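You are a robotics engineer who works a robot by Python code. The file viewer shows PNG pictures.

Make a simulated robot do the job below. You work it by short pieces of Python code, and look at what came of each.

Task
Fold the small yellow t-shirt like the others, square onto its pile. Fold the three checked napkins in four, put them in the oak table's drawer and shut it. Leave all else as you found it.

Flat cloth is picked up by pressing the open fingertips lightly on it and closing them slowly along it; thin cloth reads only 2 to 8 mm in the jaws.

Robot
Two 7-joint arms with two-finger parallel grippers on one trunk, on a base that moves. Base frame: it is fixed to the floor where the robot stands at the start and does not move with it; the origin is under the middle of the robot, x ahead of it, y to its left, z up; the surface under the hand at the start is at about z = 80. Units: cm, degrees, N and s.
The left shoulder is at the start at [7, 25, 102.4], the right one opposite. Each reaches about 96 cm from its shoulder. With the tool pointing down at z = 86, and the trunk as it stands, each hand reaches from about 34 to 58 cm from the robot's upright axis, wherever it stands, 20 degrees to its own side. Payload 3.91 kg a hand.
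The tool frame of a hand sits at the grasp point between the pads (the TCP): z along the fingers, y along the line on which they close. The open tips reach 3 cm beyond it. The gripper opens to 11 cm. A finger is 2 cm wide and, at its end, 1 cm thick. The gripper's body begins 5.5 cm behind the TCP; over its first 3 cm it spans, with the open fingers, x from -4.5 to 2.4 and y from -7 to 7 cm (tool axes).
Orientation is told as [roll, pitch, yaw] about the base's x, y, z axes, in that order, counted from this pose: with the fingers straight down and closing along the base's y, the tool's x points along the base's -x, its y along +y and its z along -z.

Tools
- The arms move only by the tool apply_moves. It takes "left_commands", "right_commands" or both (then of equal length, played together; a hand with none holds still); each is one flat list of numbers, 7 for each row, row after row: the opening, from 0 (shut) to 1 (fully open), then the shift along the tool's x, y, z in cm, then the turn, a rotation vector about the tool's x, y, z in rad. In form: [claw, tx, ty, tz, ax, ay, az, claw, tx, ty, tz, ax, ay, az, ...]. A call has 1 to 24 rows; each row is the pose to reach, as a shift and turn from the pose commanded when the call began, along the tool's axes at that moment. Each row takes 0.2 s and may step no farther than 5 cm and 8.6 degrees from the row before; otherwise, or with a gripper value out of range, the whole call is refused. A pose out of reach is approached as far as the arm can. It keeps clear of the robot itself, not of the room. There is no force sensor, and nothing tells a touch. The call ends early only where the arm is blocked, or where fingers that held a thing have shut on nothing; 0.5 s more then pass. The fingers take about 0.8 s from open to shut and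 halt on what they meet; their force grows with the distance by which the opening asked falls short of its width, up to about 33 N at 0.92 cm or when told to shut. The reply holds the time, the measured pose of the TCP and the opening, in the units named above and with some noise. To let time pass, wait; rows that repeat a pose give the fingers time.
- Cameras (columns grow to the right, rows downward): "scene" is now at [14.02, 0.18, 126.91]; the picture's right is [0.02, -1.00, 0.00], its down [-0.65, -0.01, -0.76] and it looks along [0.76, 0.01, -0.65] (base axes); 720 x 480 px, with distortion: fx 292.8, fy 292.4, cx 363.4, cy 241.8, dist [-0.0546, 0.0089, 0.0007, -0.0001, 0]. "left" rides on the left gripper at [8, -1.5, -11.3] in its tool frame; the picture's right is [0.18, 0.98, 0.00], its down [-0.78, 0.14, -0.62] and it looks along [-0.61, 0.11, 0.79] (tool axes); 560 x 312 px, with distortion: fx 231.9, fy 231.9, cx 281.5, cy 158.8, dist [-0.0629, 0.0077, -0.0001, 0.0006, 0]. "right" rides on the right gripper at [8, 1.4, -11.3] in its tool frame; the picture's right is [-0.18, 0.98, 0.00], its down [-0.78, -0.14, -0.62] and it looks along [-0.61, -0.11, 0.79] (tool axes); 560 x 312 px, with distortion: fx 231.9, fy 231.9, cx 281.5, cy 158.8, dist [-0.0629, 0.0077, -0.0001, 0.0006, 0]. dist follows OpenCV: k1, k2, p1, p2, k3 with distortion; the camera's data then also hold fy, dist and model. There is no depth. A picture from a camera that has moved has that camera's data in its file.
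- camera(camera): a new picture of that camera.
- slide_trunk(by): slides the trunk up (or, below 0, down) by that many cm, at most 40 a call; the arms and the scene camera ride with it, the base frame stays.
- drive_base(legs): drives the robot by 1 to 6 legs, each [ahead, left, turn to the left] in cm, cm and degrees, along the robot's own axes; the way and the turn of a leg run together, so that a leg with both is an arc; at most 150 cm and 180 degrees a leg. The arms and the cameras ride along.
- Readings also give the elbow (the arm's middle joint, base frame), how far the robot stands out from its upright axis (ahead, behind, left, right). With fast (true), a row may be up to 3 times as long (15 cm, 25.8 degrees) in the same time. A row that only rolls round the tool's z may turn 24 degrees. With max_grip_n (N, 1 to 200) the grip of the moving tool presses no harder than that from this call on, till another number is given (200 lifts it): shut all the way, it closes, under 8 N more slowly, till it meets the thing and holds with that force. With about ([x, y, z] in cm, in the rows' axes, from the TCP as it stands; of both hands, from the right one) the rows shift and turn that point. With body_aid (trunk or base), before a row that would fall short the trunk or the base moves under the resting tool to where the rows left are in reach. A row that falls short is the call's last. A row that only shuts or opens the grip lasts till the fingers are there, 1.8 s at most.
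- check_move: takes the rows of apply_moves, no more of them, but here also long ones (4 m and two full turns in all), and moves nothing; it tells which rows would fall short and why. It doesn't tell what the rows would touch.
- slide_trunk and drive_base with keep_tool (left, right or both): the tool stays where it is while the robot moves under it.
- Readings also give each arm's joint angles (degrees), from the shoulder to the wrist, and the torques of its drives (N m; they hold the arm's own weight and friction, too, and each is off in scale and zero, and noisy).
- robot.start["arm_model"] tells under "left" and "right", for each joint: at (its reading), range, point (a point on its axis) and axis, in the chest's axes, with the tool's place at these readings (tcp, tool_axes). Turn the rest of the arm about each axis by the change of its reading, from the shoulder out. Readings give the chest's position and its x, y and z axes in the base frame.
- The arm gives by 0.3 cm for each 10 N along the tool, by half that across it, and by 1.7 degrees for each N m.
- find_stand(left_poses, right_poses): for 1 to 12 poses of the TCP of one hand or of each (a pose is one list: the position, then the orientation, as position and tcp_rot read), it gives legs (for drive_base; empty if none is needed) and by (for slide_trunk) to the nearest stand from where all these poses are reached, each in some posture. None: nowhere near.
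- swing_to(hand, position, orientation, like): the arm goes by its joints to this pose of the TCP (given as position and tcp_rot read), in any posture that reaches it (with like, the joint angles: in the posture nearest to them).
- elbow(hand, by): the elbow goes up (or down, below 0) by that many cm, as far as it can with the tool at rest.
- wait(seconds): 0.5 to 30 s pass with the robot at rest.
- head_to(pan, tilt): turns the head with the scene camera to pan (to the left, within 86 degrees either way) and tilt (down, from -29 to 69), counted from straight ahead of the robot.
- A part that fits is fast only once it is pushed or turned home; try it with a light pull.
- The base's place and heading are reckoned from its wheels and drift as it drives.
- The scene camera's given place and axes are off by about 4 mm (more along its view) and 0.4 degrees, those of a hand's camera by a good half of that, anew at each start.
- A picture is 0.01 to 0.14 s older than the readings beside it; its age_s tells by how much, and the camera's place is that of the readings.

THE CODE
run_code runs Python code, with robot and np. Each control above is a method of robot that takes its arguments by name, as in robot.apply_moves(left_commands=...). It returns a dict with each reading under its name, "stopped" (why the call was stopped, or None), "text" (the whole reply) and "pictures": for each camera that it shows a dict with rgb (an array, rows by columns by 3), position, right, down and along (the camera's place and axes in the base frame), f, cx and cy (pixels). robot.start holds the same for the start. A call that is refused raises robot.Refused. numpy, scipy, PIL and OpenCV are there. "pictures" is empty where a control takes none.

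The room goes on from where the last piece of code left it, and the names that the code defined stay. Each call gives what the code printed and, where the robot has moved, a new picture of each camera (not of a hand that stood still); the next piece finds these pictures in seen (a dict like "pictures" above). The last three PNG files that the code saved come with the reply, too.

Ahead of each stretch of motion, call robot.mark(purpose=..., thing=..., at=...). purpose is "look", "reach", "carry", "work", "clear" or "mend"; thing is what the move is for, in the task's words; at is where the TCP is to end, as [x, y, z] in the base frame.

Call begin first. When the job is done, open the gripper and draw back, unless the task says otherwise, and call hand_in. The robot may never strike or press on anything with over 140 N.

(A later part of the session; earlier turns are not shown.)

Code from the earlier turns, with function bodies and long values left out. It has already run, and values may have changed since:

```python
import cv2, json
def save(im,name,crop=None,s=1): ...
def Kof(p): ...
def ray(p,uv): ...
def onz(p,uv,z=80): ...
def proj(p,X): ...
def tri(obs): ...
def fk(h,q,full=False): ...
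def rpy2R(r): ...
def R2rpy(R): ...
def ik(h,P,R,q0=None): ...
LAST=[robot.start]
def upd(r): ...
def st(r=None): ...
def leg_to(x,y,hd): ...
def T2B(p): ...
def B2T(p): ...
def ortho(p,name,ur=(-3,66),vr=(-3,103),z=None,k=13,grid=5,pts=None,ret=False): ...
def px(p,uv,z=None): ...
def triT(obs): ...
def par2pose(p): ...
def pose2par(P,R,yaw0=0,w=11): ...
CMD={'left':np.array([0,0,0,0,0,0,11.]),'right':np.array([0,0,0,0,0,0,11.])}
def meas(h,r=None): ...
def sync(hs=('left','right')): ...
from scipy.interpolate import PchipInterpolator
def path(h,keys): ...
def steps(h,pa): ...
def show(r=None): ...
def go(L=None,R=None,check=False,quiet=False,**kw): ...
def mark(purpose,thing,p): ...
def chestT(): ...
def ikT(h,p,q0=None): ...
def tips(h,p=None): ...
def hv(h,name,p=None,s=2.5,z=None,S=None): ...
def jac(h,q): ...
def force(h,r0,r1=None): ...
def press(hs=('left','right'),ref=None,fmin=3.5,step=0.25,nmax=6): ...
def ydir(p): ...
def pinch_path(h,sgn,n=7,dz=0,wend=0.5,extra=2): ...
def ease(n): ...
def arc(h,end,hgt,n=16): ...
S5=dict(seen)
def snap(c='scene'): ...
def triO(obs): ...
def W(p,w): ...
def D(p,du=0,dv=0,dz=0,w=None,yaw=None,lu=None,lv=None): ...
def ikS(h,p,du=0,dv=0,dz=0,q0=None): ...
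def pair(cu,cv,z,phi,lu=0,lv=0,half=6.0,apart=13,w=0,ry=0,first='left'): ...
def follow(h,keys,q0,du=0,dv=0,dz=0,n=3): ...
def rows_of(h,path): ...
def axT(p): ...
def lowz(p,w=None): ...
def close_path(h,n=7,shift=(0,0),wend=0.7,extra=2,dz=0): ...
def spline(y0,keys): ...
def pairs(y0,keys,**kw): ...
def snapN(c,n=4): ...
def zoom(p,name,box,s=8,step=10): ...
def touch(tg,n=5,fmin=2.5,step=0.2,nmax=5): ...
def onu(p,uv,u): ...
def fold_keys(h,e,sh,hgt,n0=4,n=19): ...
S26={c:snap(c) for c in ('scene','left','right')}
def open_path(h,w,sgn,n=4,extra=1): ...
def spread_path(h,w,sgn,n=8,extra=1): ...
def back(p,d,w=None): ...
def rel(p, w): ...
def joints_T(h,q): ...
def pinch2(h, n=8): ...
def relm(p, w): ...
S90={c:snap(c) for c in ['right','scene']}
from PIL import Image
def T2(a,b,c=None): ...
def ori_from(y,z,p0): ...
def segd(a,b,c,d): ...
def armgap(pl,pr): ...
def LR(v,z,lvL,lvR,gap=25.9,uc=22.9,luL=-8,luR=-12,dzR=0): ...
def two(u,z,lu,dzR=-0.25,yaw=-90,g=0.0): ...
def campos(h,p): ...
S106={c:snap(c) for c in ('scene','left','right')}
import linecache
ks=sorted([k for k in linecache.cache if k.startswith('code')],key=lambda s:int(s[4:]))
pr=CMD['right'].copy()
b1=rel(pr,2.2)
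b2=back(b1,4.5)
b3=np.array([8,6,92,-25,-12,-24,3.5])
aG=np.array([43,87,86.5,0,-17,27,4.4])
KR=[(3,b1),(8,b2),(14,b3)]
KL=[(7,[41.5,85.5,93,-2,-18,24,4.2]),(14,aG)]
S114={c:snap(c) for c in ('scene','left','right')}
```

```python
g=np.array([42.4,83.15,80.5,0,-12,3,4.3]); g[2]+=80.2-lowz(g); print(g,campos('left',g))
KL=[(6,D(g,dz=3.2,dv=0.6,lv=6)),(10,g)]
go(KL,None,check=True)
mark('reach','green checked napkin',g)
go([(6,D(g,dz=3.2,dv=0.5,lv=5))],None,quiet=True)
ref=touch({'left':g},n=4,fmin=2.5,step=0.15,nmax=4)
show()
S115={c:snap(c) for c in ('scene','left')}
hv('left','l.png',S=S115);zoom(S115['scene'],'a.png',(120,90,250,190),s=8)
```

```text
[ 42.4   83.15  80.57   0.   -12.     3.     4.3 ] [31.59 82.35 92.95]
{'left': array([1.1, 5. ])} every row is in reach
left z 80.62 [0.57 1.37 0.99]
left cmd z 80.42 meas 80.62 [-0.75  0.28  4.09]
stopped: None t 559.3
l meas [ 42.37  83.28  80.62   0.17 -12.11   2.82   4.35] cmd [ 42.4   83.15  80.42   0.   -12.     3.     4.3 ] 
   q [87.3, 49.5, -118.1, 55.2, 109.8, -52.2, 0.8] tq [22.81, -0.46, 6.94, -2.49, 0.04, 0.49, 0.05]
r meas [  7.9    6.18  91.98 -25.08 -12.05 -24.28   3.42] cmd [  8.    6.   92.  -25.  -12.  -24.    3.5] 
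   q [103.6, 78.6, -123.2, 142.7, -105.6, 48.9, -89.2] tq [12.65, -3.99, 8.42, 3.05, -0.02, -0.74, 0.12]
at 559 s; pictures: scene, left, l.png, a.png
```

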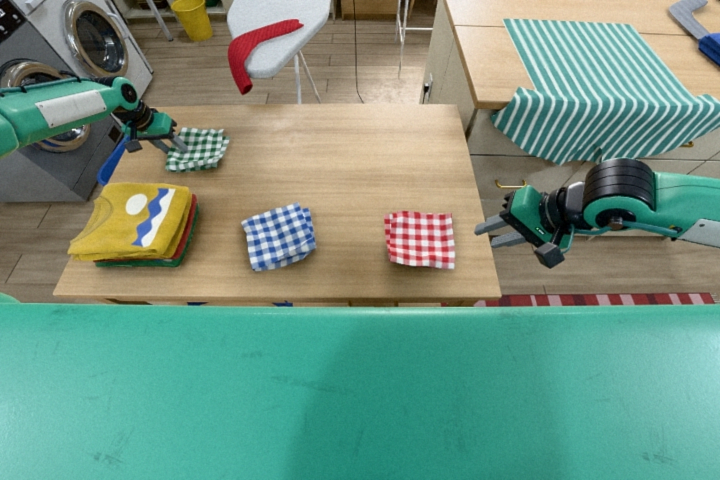

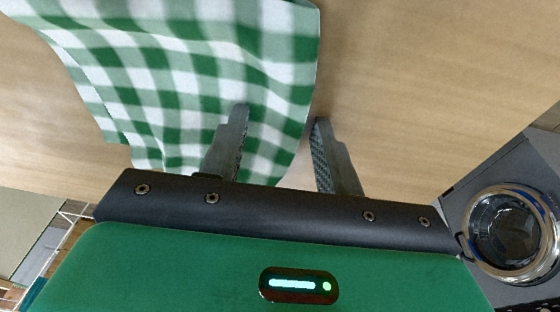

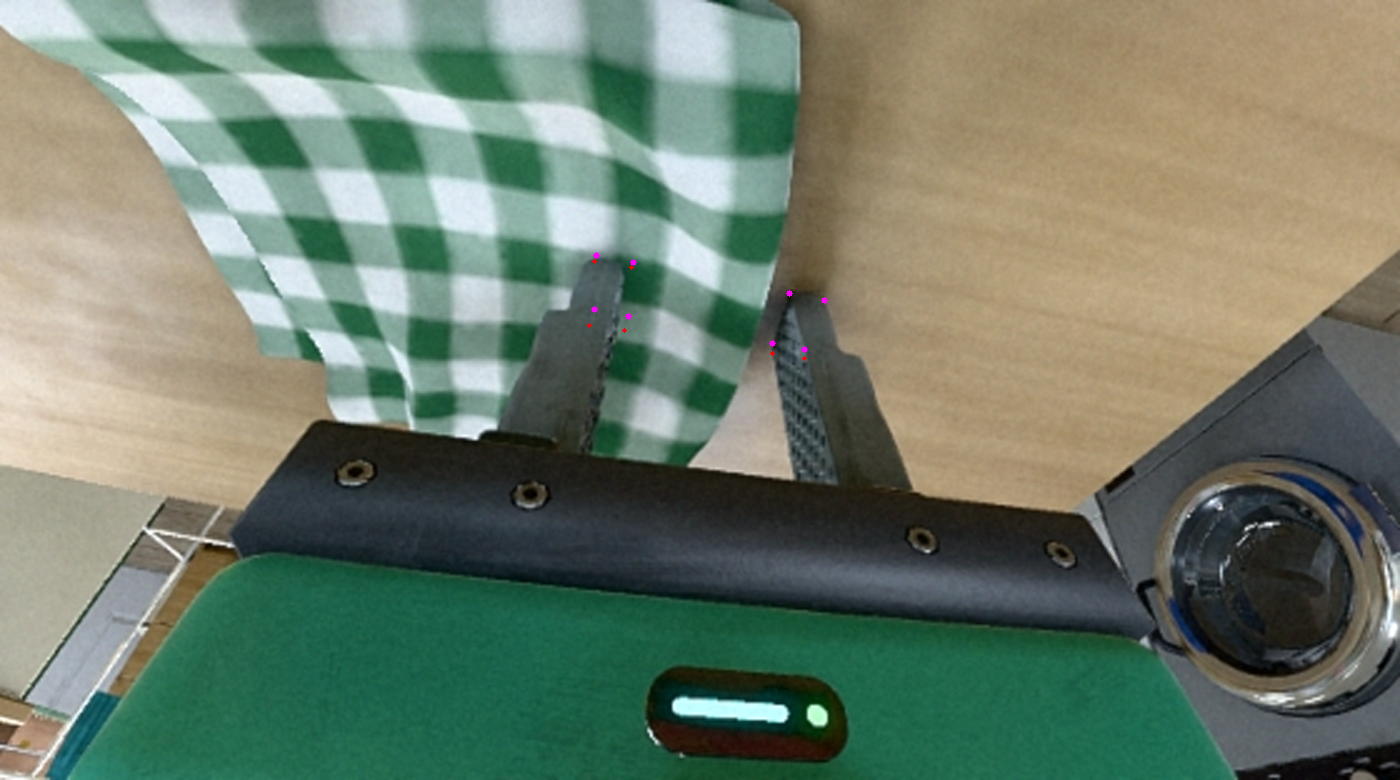

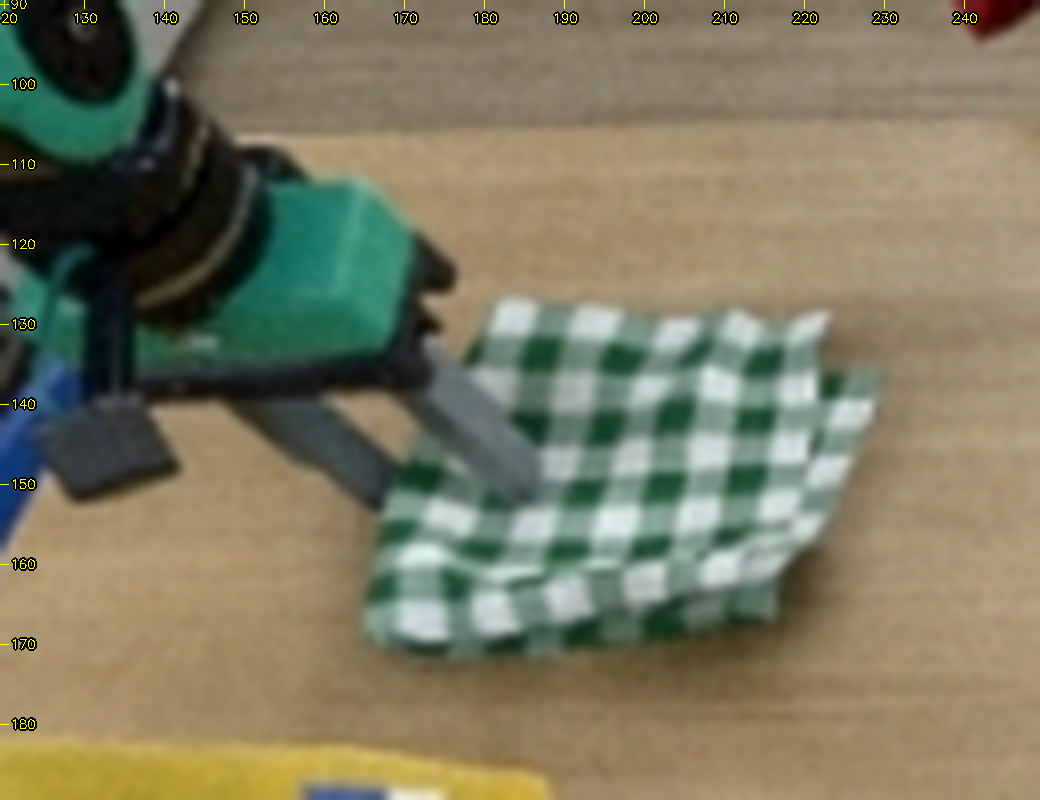

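```python
def scoop(h,sgn,dlean,n=9,wend=0.35,extra=1,dz=0.05):
    """the finger on the tool's sgn*y side stays; the tool rolls by dlean=(dlu,dlv); lowest tip keeps its height"""
    p0=CMD[h].copy(); z0=lowz(p0); f0=p0[:3]+sgn*axT(p0)[:,1]*p0[6]/2; out=[]
    for i in range(1,n+1):
        s=i/n; p=p0.copy(); p[6]=p0[6]*(1-s); w=max(p[6],wend); p[4]+=dlean[0]*s**2; p[5]+=dlean[1]*s**2
        p[:2]=(f0-sgn*axT(p)[:,1]*w/2)[:2]; p[2]+=z0+dz*s-lowz(p,w); out.append(p)
    return np.array(out+[out[-1]]*extra)
P=scoop('left',-1,(0,10));print(P[[0,4,-1]])
mark('reach','green checked napkin',P[-1])
go(P,None)
S116={c:snap(c) for c in ('scene','left')}
hv('left','l.png',S=S116);zoom(S116['scene'],'a.png',(120,90,250,190),s=8)
```

```text
[[ 42.4   82.91  80.42   0.   -12.     3.12   3.82]
 [ 42.4   81.95  80.49   0.   -12.     6.09   1.91]
 [ 42.39  81.17  80.57   0.   -12.    13.     0.  ]]
stopped: None t 561.8
l meas [ 42.38  81.36  80.77   0.09 -12.12  12.99   0.96] cmd [ 42.39  81.17  80.57   0.   -12.    13.     0.  ] 
   q [83.6, 49.8, -112.3, 51.3, 120.4, -55.2, -8.6] tq [22.73, -0.79, 7.11, 0.04, 0.71, 0.46, 0.19]
r meas [  7.89   6.17  91.97 -25.08 -12.05 -24.28   3.42] cmd [  8.    6.   92.  -25.  -12.  -24.    3.5] 
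   q [103.4, 78.5, -123.3, 142.6, -105.9, 48.6, -89.1] tq [13.52, -4.11, 8.73, 2.84, 0.04, -0.57, 0.22]
at 562 s; pictures: scene, left, l.png, a.png
```

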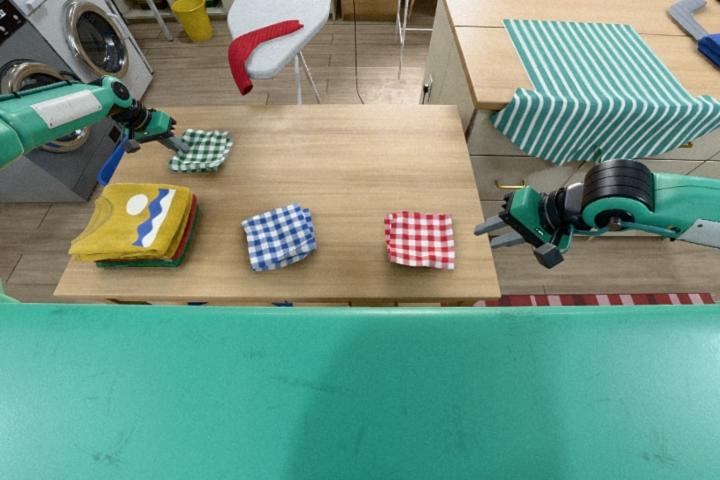

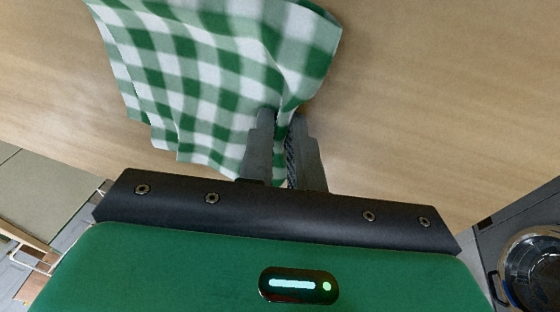

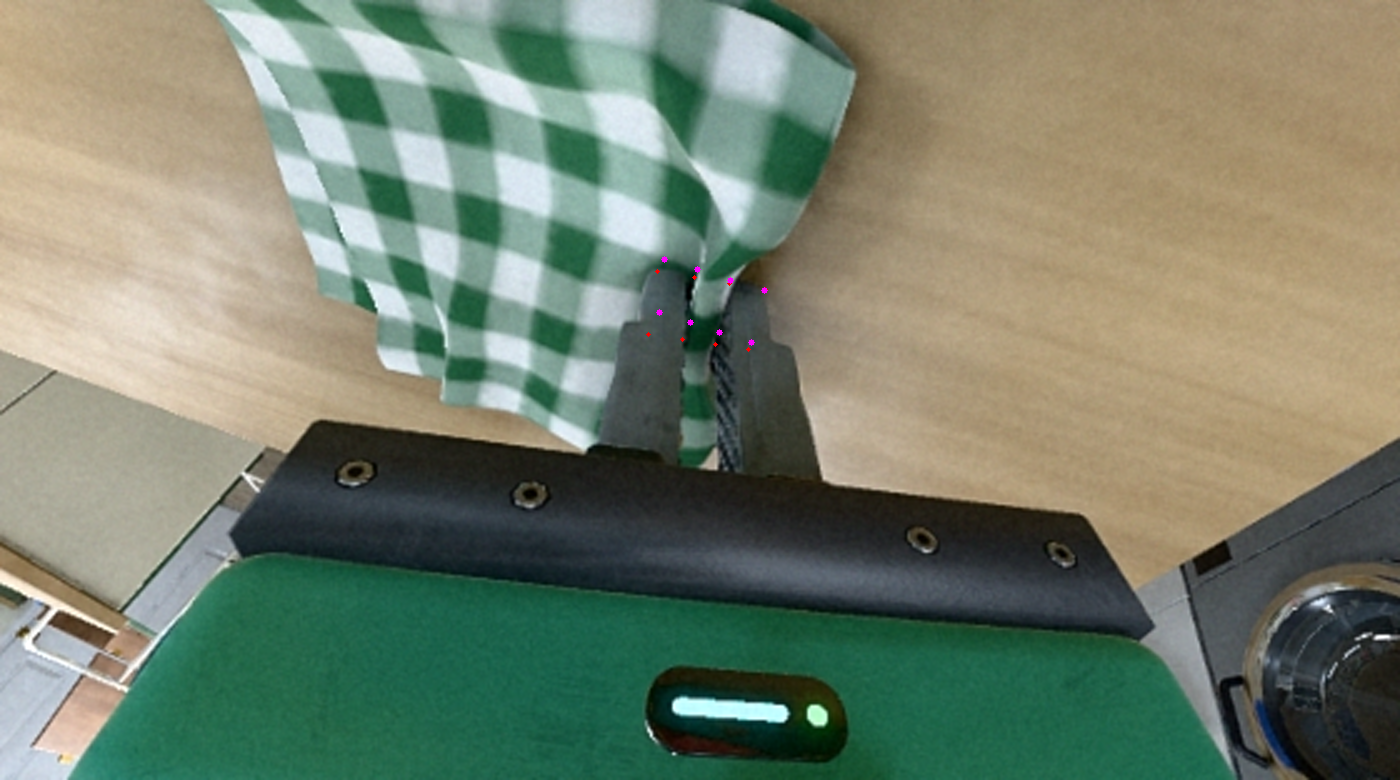

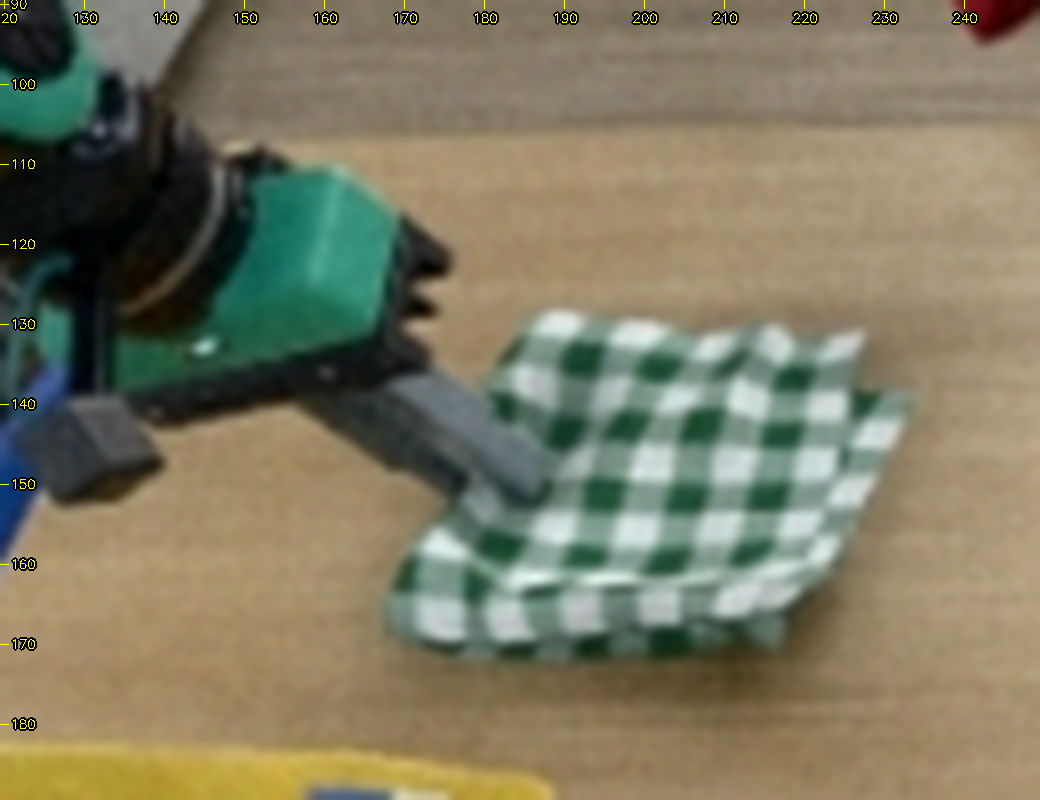

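```python
def roll_about(h,sgn,keys,n,p0=None,z0=None):
    """keys: list of (row,lu,lv,w,shift_u,shift_v); the inner tip edge of the finger on the sgn*y side keeps its place (plus shift); lowest tip keeps its height"""
    p0=CMD[h].copy() if p0 is None else p0; w0=max(meas(h)[6],0.3); z0=lowz(p0,w0) if z0 is None else z0
    f0=p0[:3]+sgn*axT(p0)[:,1]*w0/2
    t=[0]+[k[0] for k in keys];Y=np.array([[p0[4],p0[5],w0,0,0]]+[k[1:] for k in keys],float)
    f=PchipInterpolator(t,Y);out=[]
    for i in range(1,n+1):
        lu,lv,w,su,sv=f(min(i,t[-1]));p=p0.copy();p[4]=lu;p[5]=lv;p[6]=w;ww=max(w,0.3)
        p[:2]=(f0-sgn*axT(p)[:,1]*ww/2)[:2]+[su,sv];p[2]+=z0-lowz(p,ww);out.append(p)
    return np.array(out)
for lu,lv in ((-16,36),(-20,40),(-22,42)):
    P=roll_about('left',+1,[(2,-12,15,1.8,0,0),(8,lu,lv,2.8,0,-0.3)],8,z0=80.25)
    print(P[-1],campos('left',P[-1]),ikT('left',P[-1]));go(P,None,check=True)
```

```text
[ 42.29  80.21  81.9    0.   -16.    36.     2.8 ] [30.77 86.61 91.76] (array([ 73.,  49., -97.,  37., 141., -68., -29.]), 0.0)
{'left': array([0.3, 5.2])} every row is in reach
[ 42.24  80.27  82.08   0.   -20.    40.     2.8 ] [30.03 87.19 90.66] (array([ 71.,  50., -93.,  37., 145., -67., -33.]), 0.0)
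{'left': array([0.3, 6.6])} every row is in reach
[ 42.22  80.3   82.16   0.   -22.    42.     2.8 ] [29.69 87.44 90.08] (array([ 69.,  51., -91.,  37., 147., -67., -35.]), 0.0)
{'left': array([0.3, 7.3])} every row is in reach
at 562 s; pictures: scene
```

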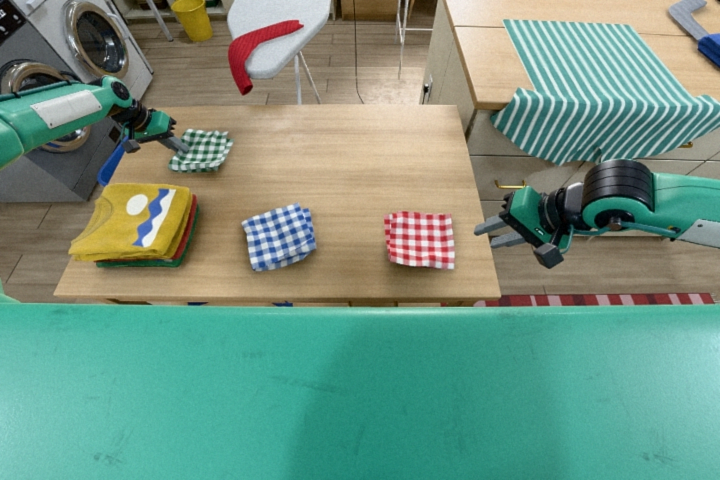

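```python
P=roll_about('left',+1,[(2,-12,17,1.6,0,0),(8,-16,38,2.6,0,-0.2)],8,z0=80.22)
mark('mend','green checked napkin',P[-1])
go(P,None)
S117={c:snap(c) for c in ('scene','left')}
hv('left','l.png',S=S117);zoom(S117['scene'],'a.png',(120,90,250,190),s=8);zoom(S117['left'],'b.png',(220,40,350,190),s=6)
```

```text
stopped: None t 563.8
l meas [ 42.24  80.56  81.86  -0.03 -16.39  38.03   2.5 ] cmd [ 42.29  80.41  81.87   0.   -16.    38.     2.6 ] 
   q [71.6, 48.5, -94.1, 34.9, 142.3, -69.3, -31.0] tq [25.08, 4.09, 6.19, -1.42, 0.62, 0.45, 0.02]
r meas [  7.92   6.22  91.99 -25.08 -12.05 -24.28   3.42] cmd [  8.    6.   92.  -25.  -12.  -24.    3.5] 
   q [103.4, 78.6, -123.3, 142.7, -105.9, 48.7, -89.1] tq [13.36, -3.43, 8.66, 2.57, -0.11, -0.73, 0.3]
at 564 s; pictures: scene, left, l.png, a.png, b.png
```

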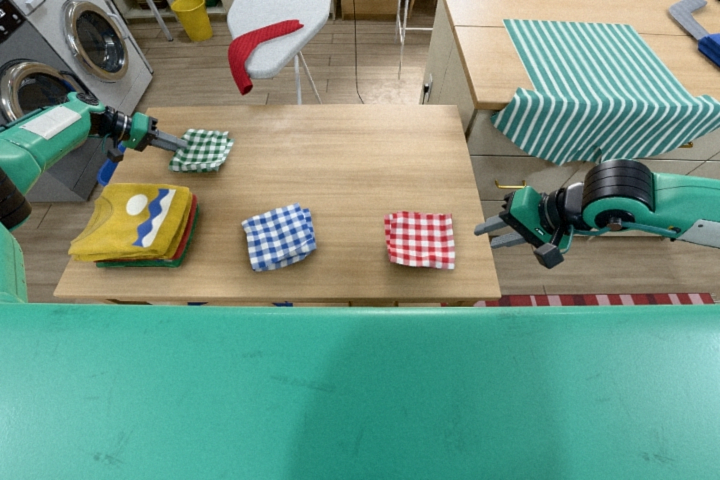

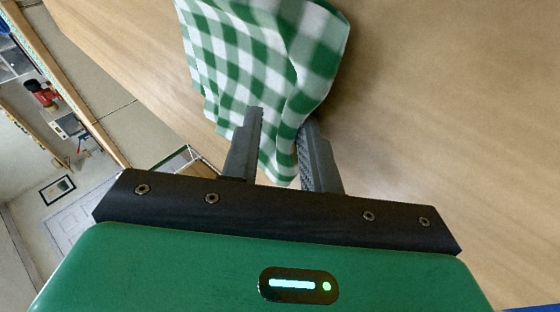

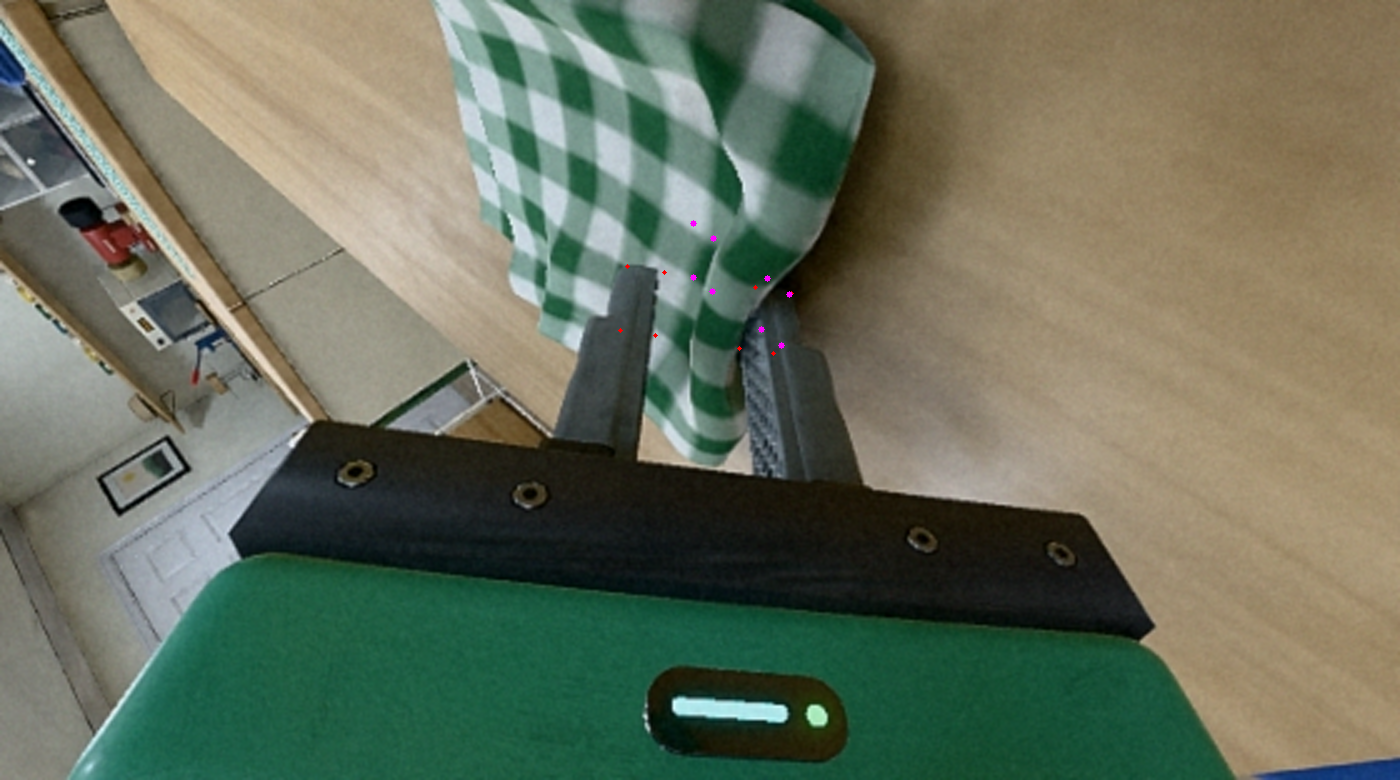

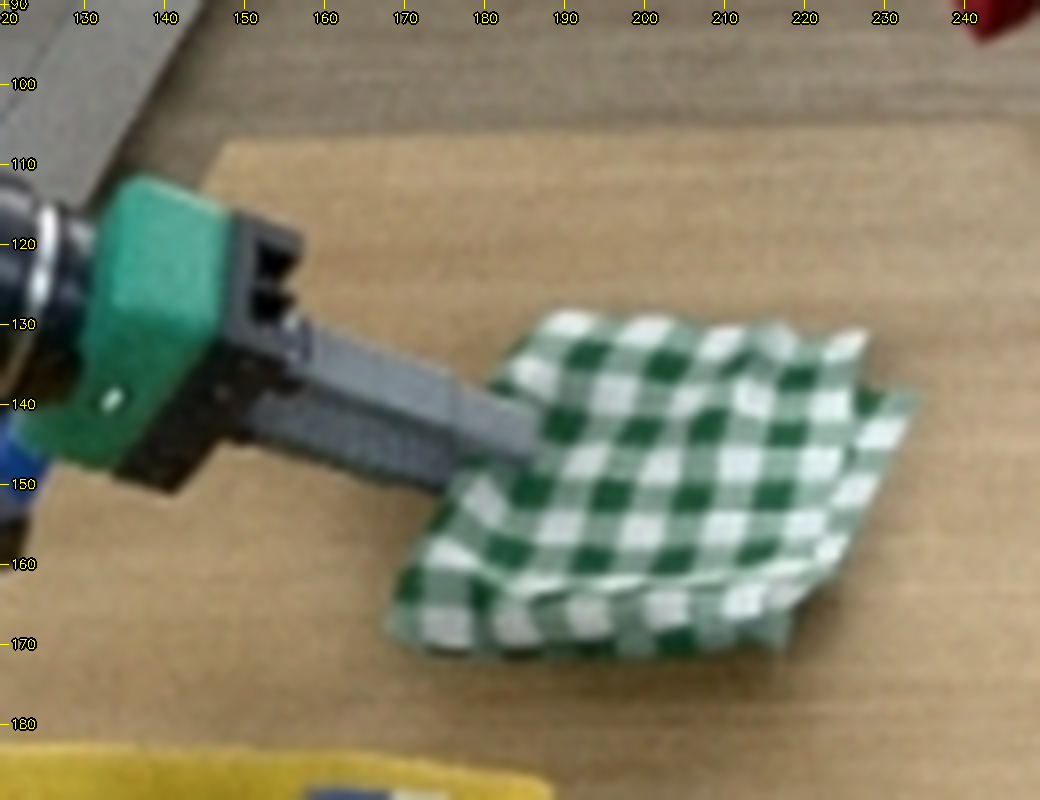

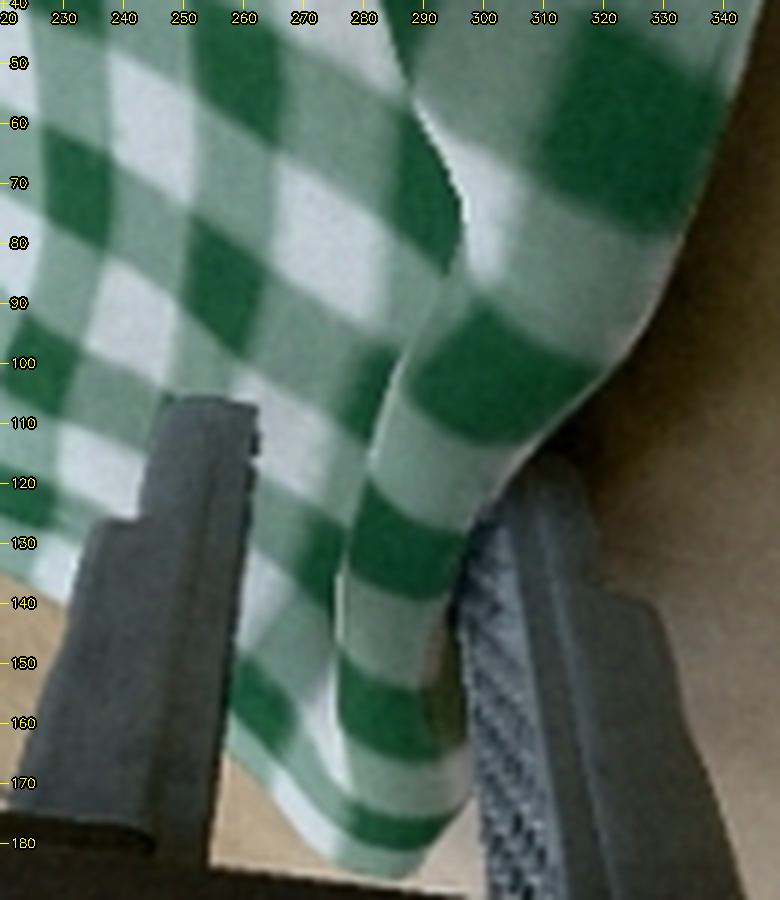

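```python
P=roll_about('left',+1,[(2,-16,37,2.3,0,-0.35),(7,-16,35,0,0,-0.45)],8,z0=80.2)
mark('reach','green checked napkin',P[-1])
go(P,None)
S118={c:snap(c) for c in ('scene','left')}
hv('left','l.png',S=S118);zoom(S118['scene'],'a.png',(120,90,250,190),s=8);zoom(S118['left'],'b.png',(220,40,350,190),s=6)
```

```text
stopped: None t 565.5
l meas [ 42.39  80.84  81.22  -0.18 -16.02  35.36   0.32] cmd [ 42.39  80.83  81.11   0.   -16.    35.     0.  ] 
   q [71.9, 48.4, -94.8, 35.4, 140.0, -67.8, -30.1] tq [22.83, 2.92, 5.97, -1.8, 0.24, 0.22, -0.06]
r meas [  7.9    6.18  91.99 -25.08 -12.05 -24.28   3.42] cmd [  8.    6.   92.  -25.  -12.  -24.    3.5] 
   q [103.4, 78.6, -123.3, 142.7, -105.9, 48.7, -89.1] tq [12.66, -5.2, 8.63, 2.34, -0.1, -0.76, 0.29]
at 566 s; pictures: scene, left, l.png, a.png, b.png
```

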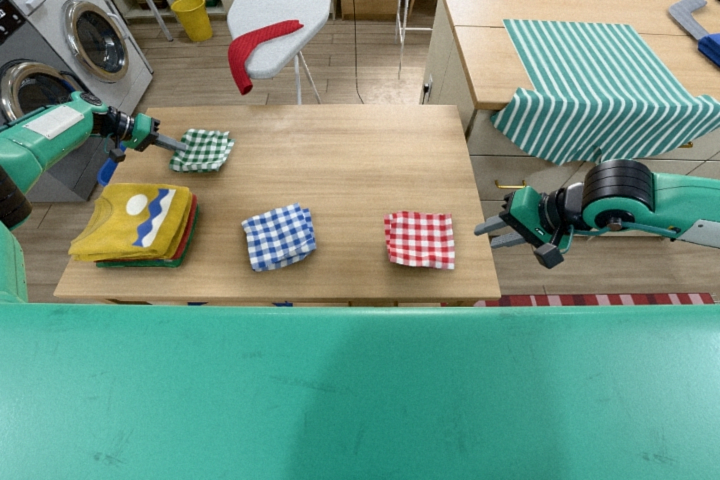

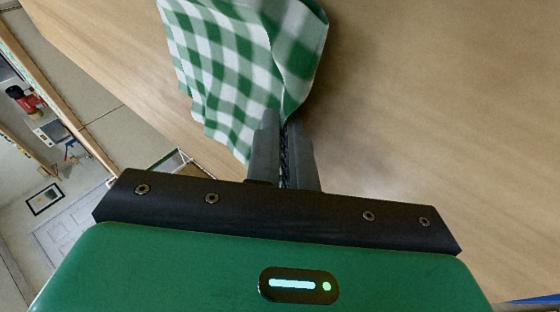

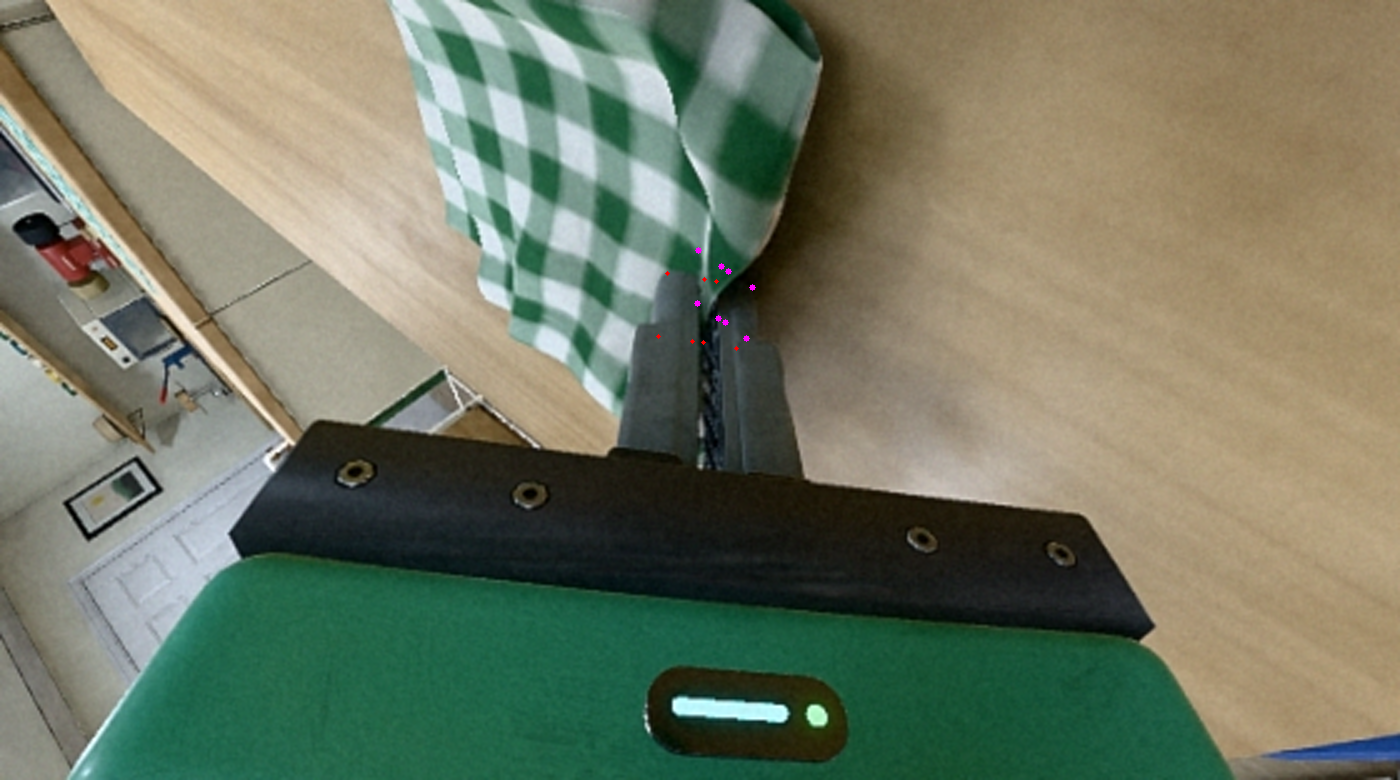

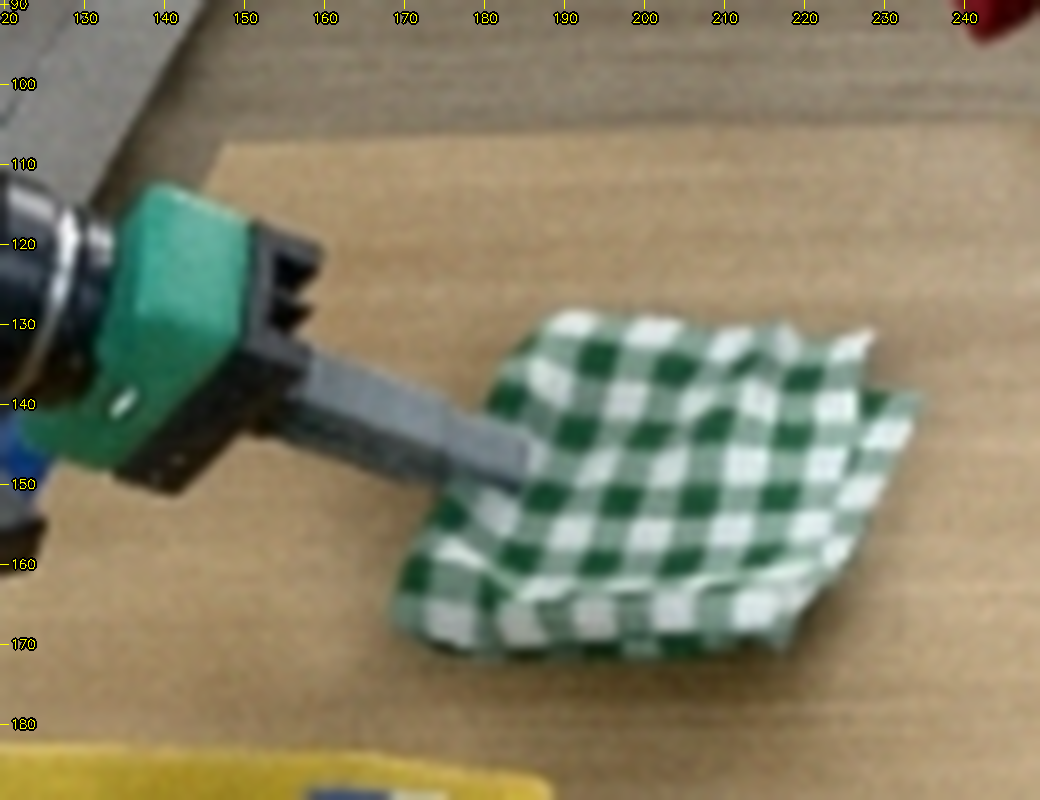

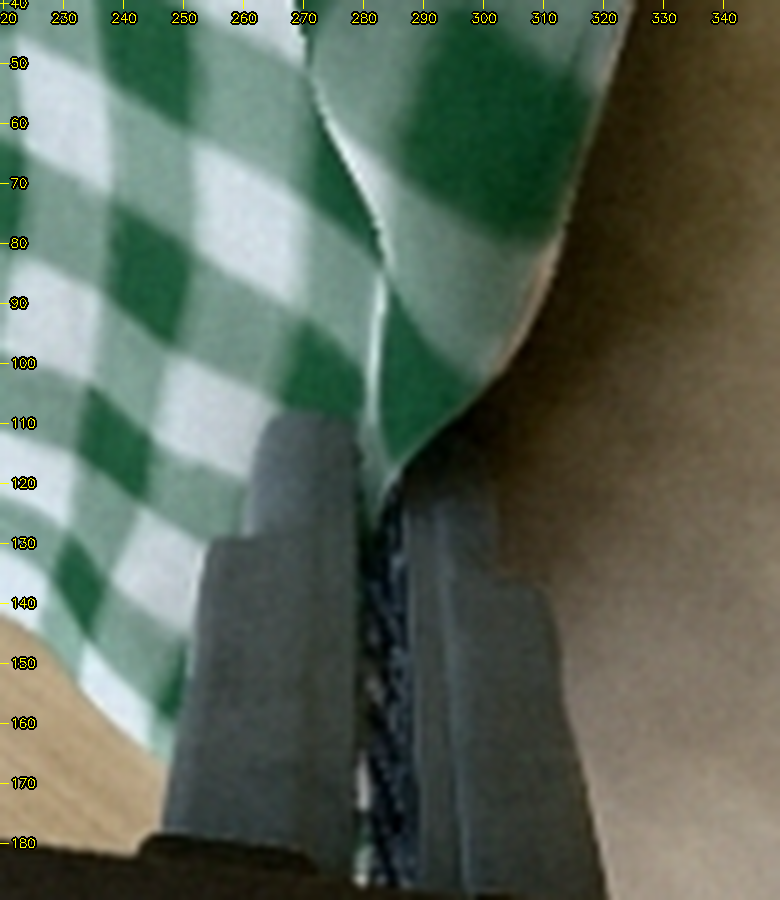

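```python
KL=[(5,[42.4,79,87,0,-15,30,0]),(10,[42,73.5,94,0,-12,20,0]),(15,[40,64,99,0,-8,10,0])]
go(KL,None,check=True)
mark('carry','green checked napkin',KL[-1][1])
go(KL,None)
S119={c:snap(c) for c in ('scene','left')}
hv('left','l.png',S=S119);zoom(S119['scene'],'a.png',(150,60,300,190),s=7)
r=LAST[0];print({k:r[k] for k in r if 'stand' in k or 'robot' in k or 'chest' in k})
```

```text
{'left': array([3. , 2.8])} every row is in reach
stopped: None t 569.1
l meas [39.95 64.12 99.06 -0.04 -8.13 10.14  0.26] cmd [40. 64. 99.  0. -8. 10.  0.] 
   q [103.2, 49.6, -109.8, 80.5, 105.3, -69.9, 27.2] tq [25.11, -2.33, 11.03, -1.85, 0.09, 0.56, -0.08]
r meas [  7.91   6.18  91.98 -25.08 -12.05 -24.28   3.42] cmd [  8.    6.   92.  -25.  -12.  -24.    3.5] 
   q [103.6, 78.6, -123.2, 142.7, -105.7, 48.8, -89.1] tq [12.74, -3.87, 8.7, 2.8, -0.14, -0.81, 0.21]
{'robot x, y, heading': [21.86, 9.74, -22.8], 'stands out': [74.0, 29.0, 62.0, 71.0], 'chest position': [21.99, 9.39, 119.94], 'chest axes': [[0.9218, -0.3877, -0.0033], [0.3877, 0.9218, 0.0], [0.003, -0.0012, 1.0]]}
at 569 s; pictures: scene, left, l.png, a.png
```

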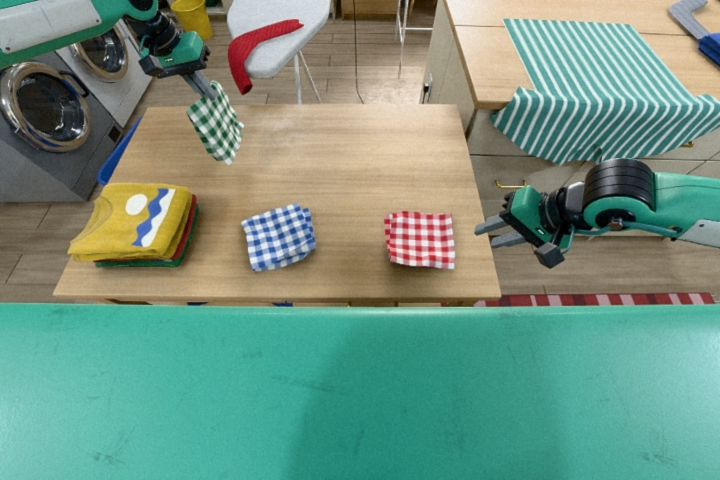

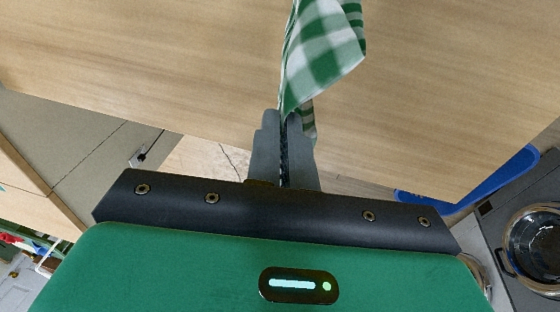

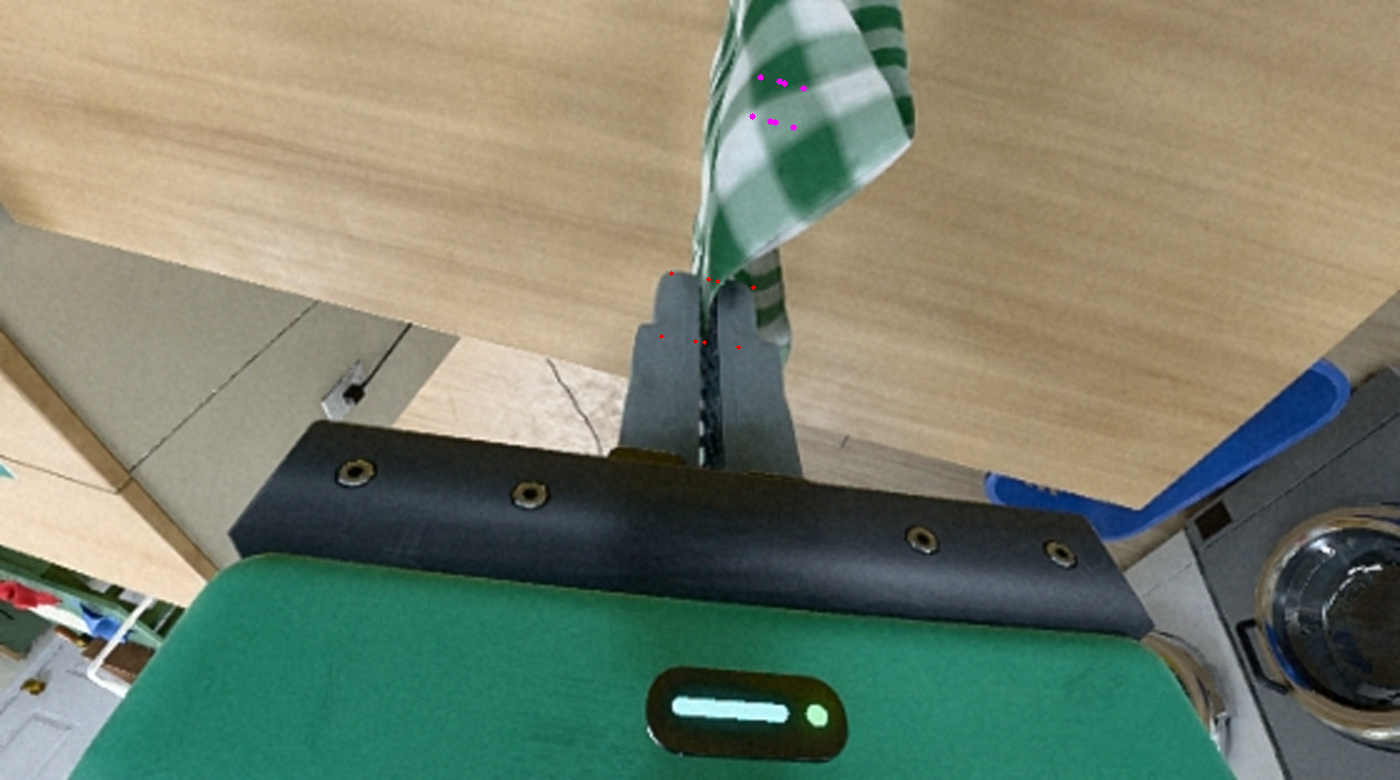

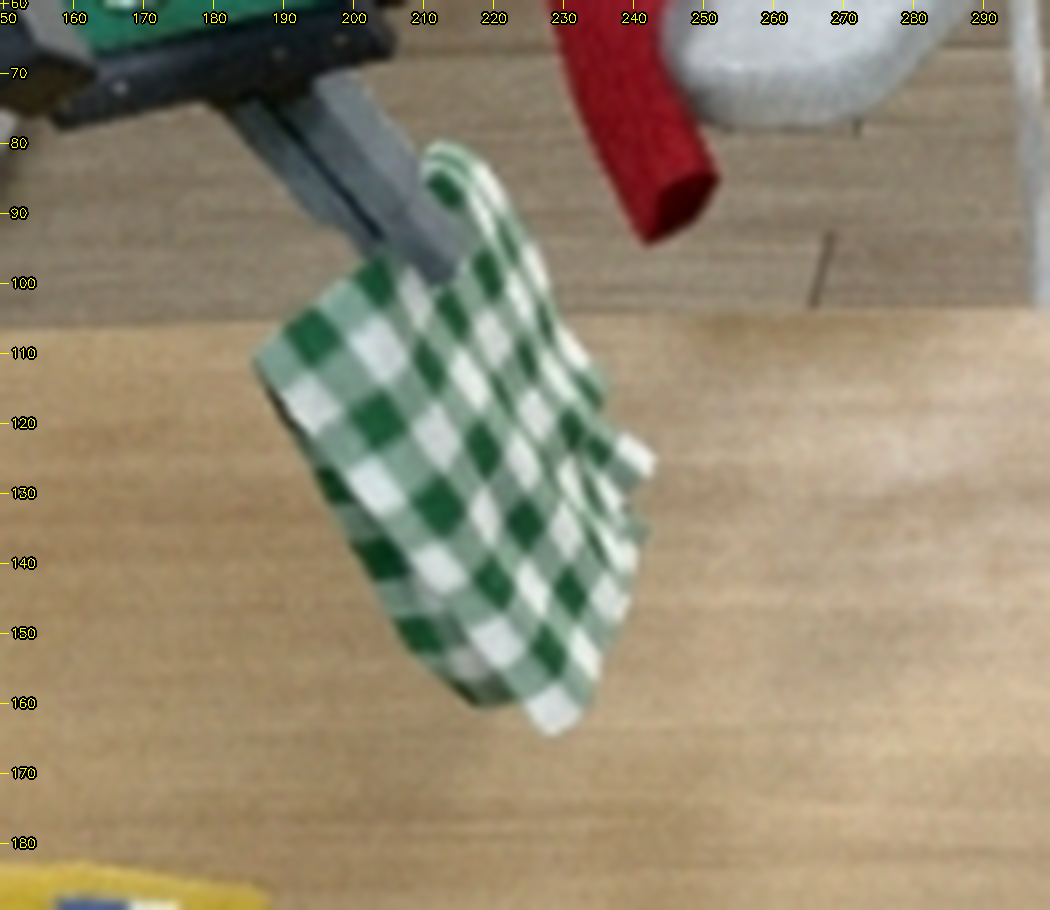

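```python
names=[k for k in globals() if k.startswith('S') and k[1:].isdigit()]
def sees(pic,X):
    Xb=T2B(np.array(X,float)) if True else None
    d=Xb-pic['position'];z=d@pic['along']
    if z<=0: return False
    x=d@pic['right']/z*pic['f']+pic['cx'];y=d@pic['down']/z*pic['f']+pic['cy']
    H,Wd=pic['rgb'].shape[:2]
    return 5<x<Wd-5 and 5<y<H-5 and (Wd==720 or y<165 or x<70 or x>490),int(x),int(y)
for X in ([-90,30,0],[-100,40,0],[-90,65,0],[-90,0,0],[-110,30,40]):
    out=[]
    for n in names:
        S_=globals()[n]
        if isinstance(S_,dict):
            for c,pic in S_.items():
                if isinstance(pic,dict) and 'rgb' in pic:
                    s=sees(pic,X)
                    if s and s[0]: out.append((n,c,s[1],s[2]))
    print(X,out[:14])
```

```text
[-90, 30, 0] [('S4', 'right', 8, 48), ('S5', 'right', 59, 35), ('S5', 'left', 105, 108), ('S7', 'left', 71, 161), ('S8', 'left', 73, 164), ('S11', 'right', 294, 162), ('S17', 'right', 495, 234), ('S20', 'right', 62, 80), ('S26', 'left', 230, 45), ('S26', 'right', 236, 20), ('S27', 'left', 233, 46), ('S27', 'right', 239, 19), ('S77', 'right', 21, 71), ('S78', 'right', 7, 73)]
[-100, 40, 0] [('S5', 'right', 26, 15), ('S5', 'left', 79, 95), ('S7', 'left', 40, 153), ('S8', 'left', 43, 156), ('S20', 'right', 28, 63), ('S21', 'right', 46, 207), ('S22', 'right', 45, 202), ('S26', 'left', 222, 23), ('S27', 'left', 224, 23), ('S64', 'right', 63, 269), ('S65', 'right', 63, 269), ('S66', 'right', 47, 306), ('S86', 'right', 49, 111), ('S90', 'right', 198, 104)]
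[-90, 65, 0] [('S5', 'left', 54, 45), ('S9', 'right', 100, 142), ('S16', 'left', 337, 155), ('S17', 'left', 355, 161), ('S21', 'right', 39, 161), ('S22', 'right', 37, 155), ('S23', 'left', 61, 154), ('S28', 'right', 68, 164), ('S86', 'right', 34, 49), ('S90', 'right', 172, 64), ('S91', 'right', 168, 66), ('S92', 'right', 169, 66), ('S93', 'right', 38, 167), ('S94', 'right', 38, 167)]
[-90, 0, 0] [('S4', 'right', 65, 116), ('S5', 'right', 100, 94), ('S5', 'left', 137, 149), ('S7', 'right', 38, 123), ('S8', 'right', 31, 120), ('S11', 'right', 335, 155), ('S13', 'right', 382, 162), ('S16', 'right', 537, 240), ('S20', 'left', 16, 131), ('S20', 'right', 102, 131), ('S26', 'left', 228, 92), ('S26', 'right', 249, 71), ('S27', 'left', 231, 92), ('S27', 'right', 252, 70)]
[-110, 30, 40] [('S5', 'left', 12, 155), ('S23', 'left', 27, 270), ('S26', 'left', 148, 36), ('S26', 'right', 159, 38), ('S27', 'left', 151, 37), ('S27', 'right', 162, 38), ('S90', 'right', 158, 156), ('S91', 'right', 154, 160), ('S92', 'right', 155, 160)]
at 569 s; pictures: none, as the robot has not moved
```

```python
def drawbase(pic,name,c=(-59,36),s=2.5):
    im=cv2.resize(np.ascontiguousarray(pic['rgb']),None,fx=s,fy=s,interpolation=cv2.INTER_CUBIC)
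    pts=[]
    for a in np.linspace(0,2*np.pi,60):
        X=np.array([c[0]+36*np.cos(a),c[1]+36*np.sin(a),0]);Xb=T2B(X)
        if (Xb-pic['position'])@pic['along']>20: pts.append(Xb)
    for q in proj(pic,np.array(pts)):
        if np.all(np.abs(q)<2000): cv2.circle(im,tuple(int(x) for x in (q+.5)*s),4,(255,0,255),-1)
    Image.fromarray(im).save(name)
drawbase(S90['right'],'a.png');drawbase(S26['left'],'b.png');drawbase(S5['left'],'c.png')
```

```text
at 569 s; pictures: a.png, b.png, c.png
```

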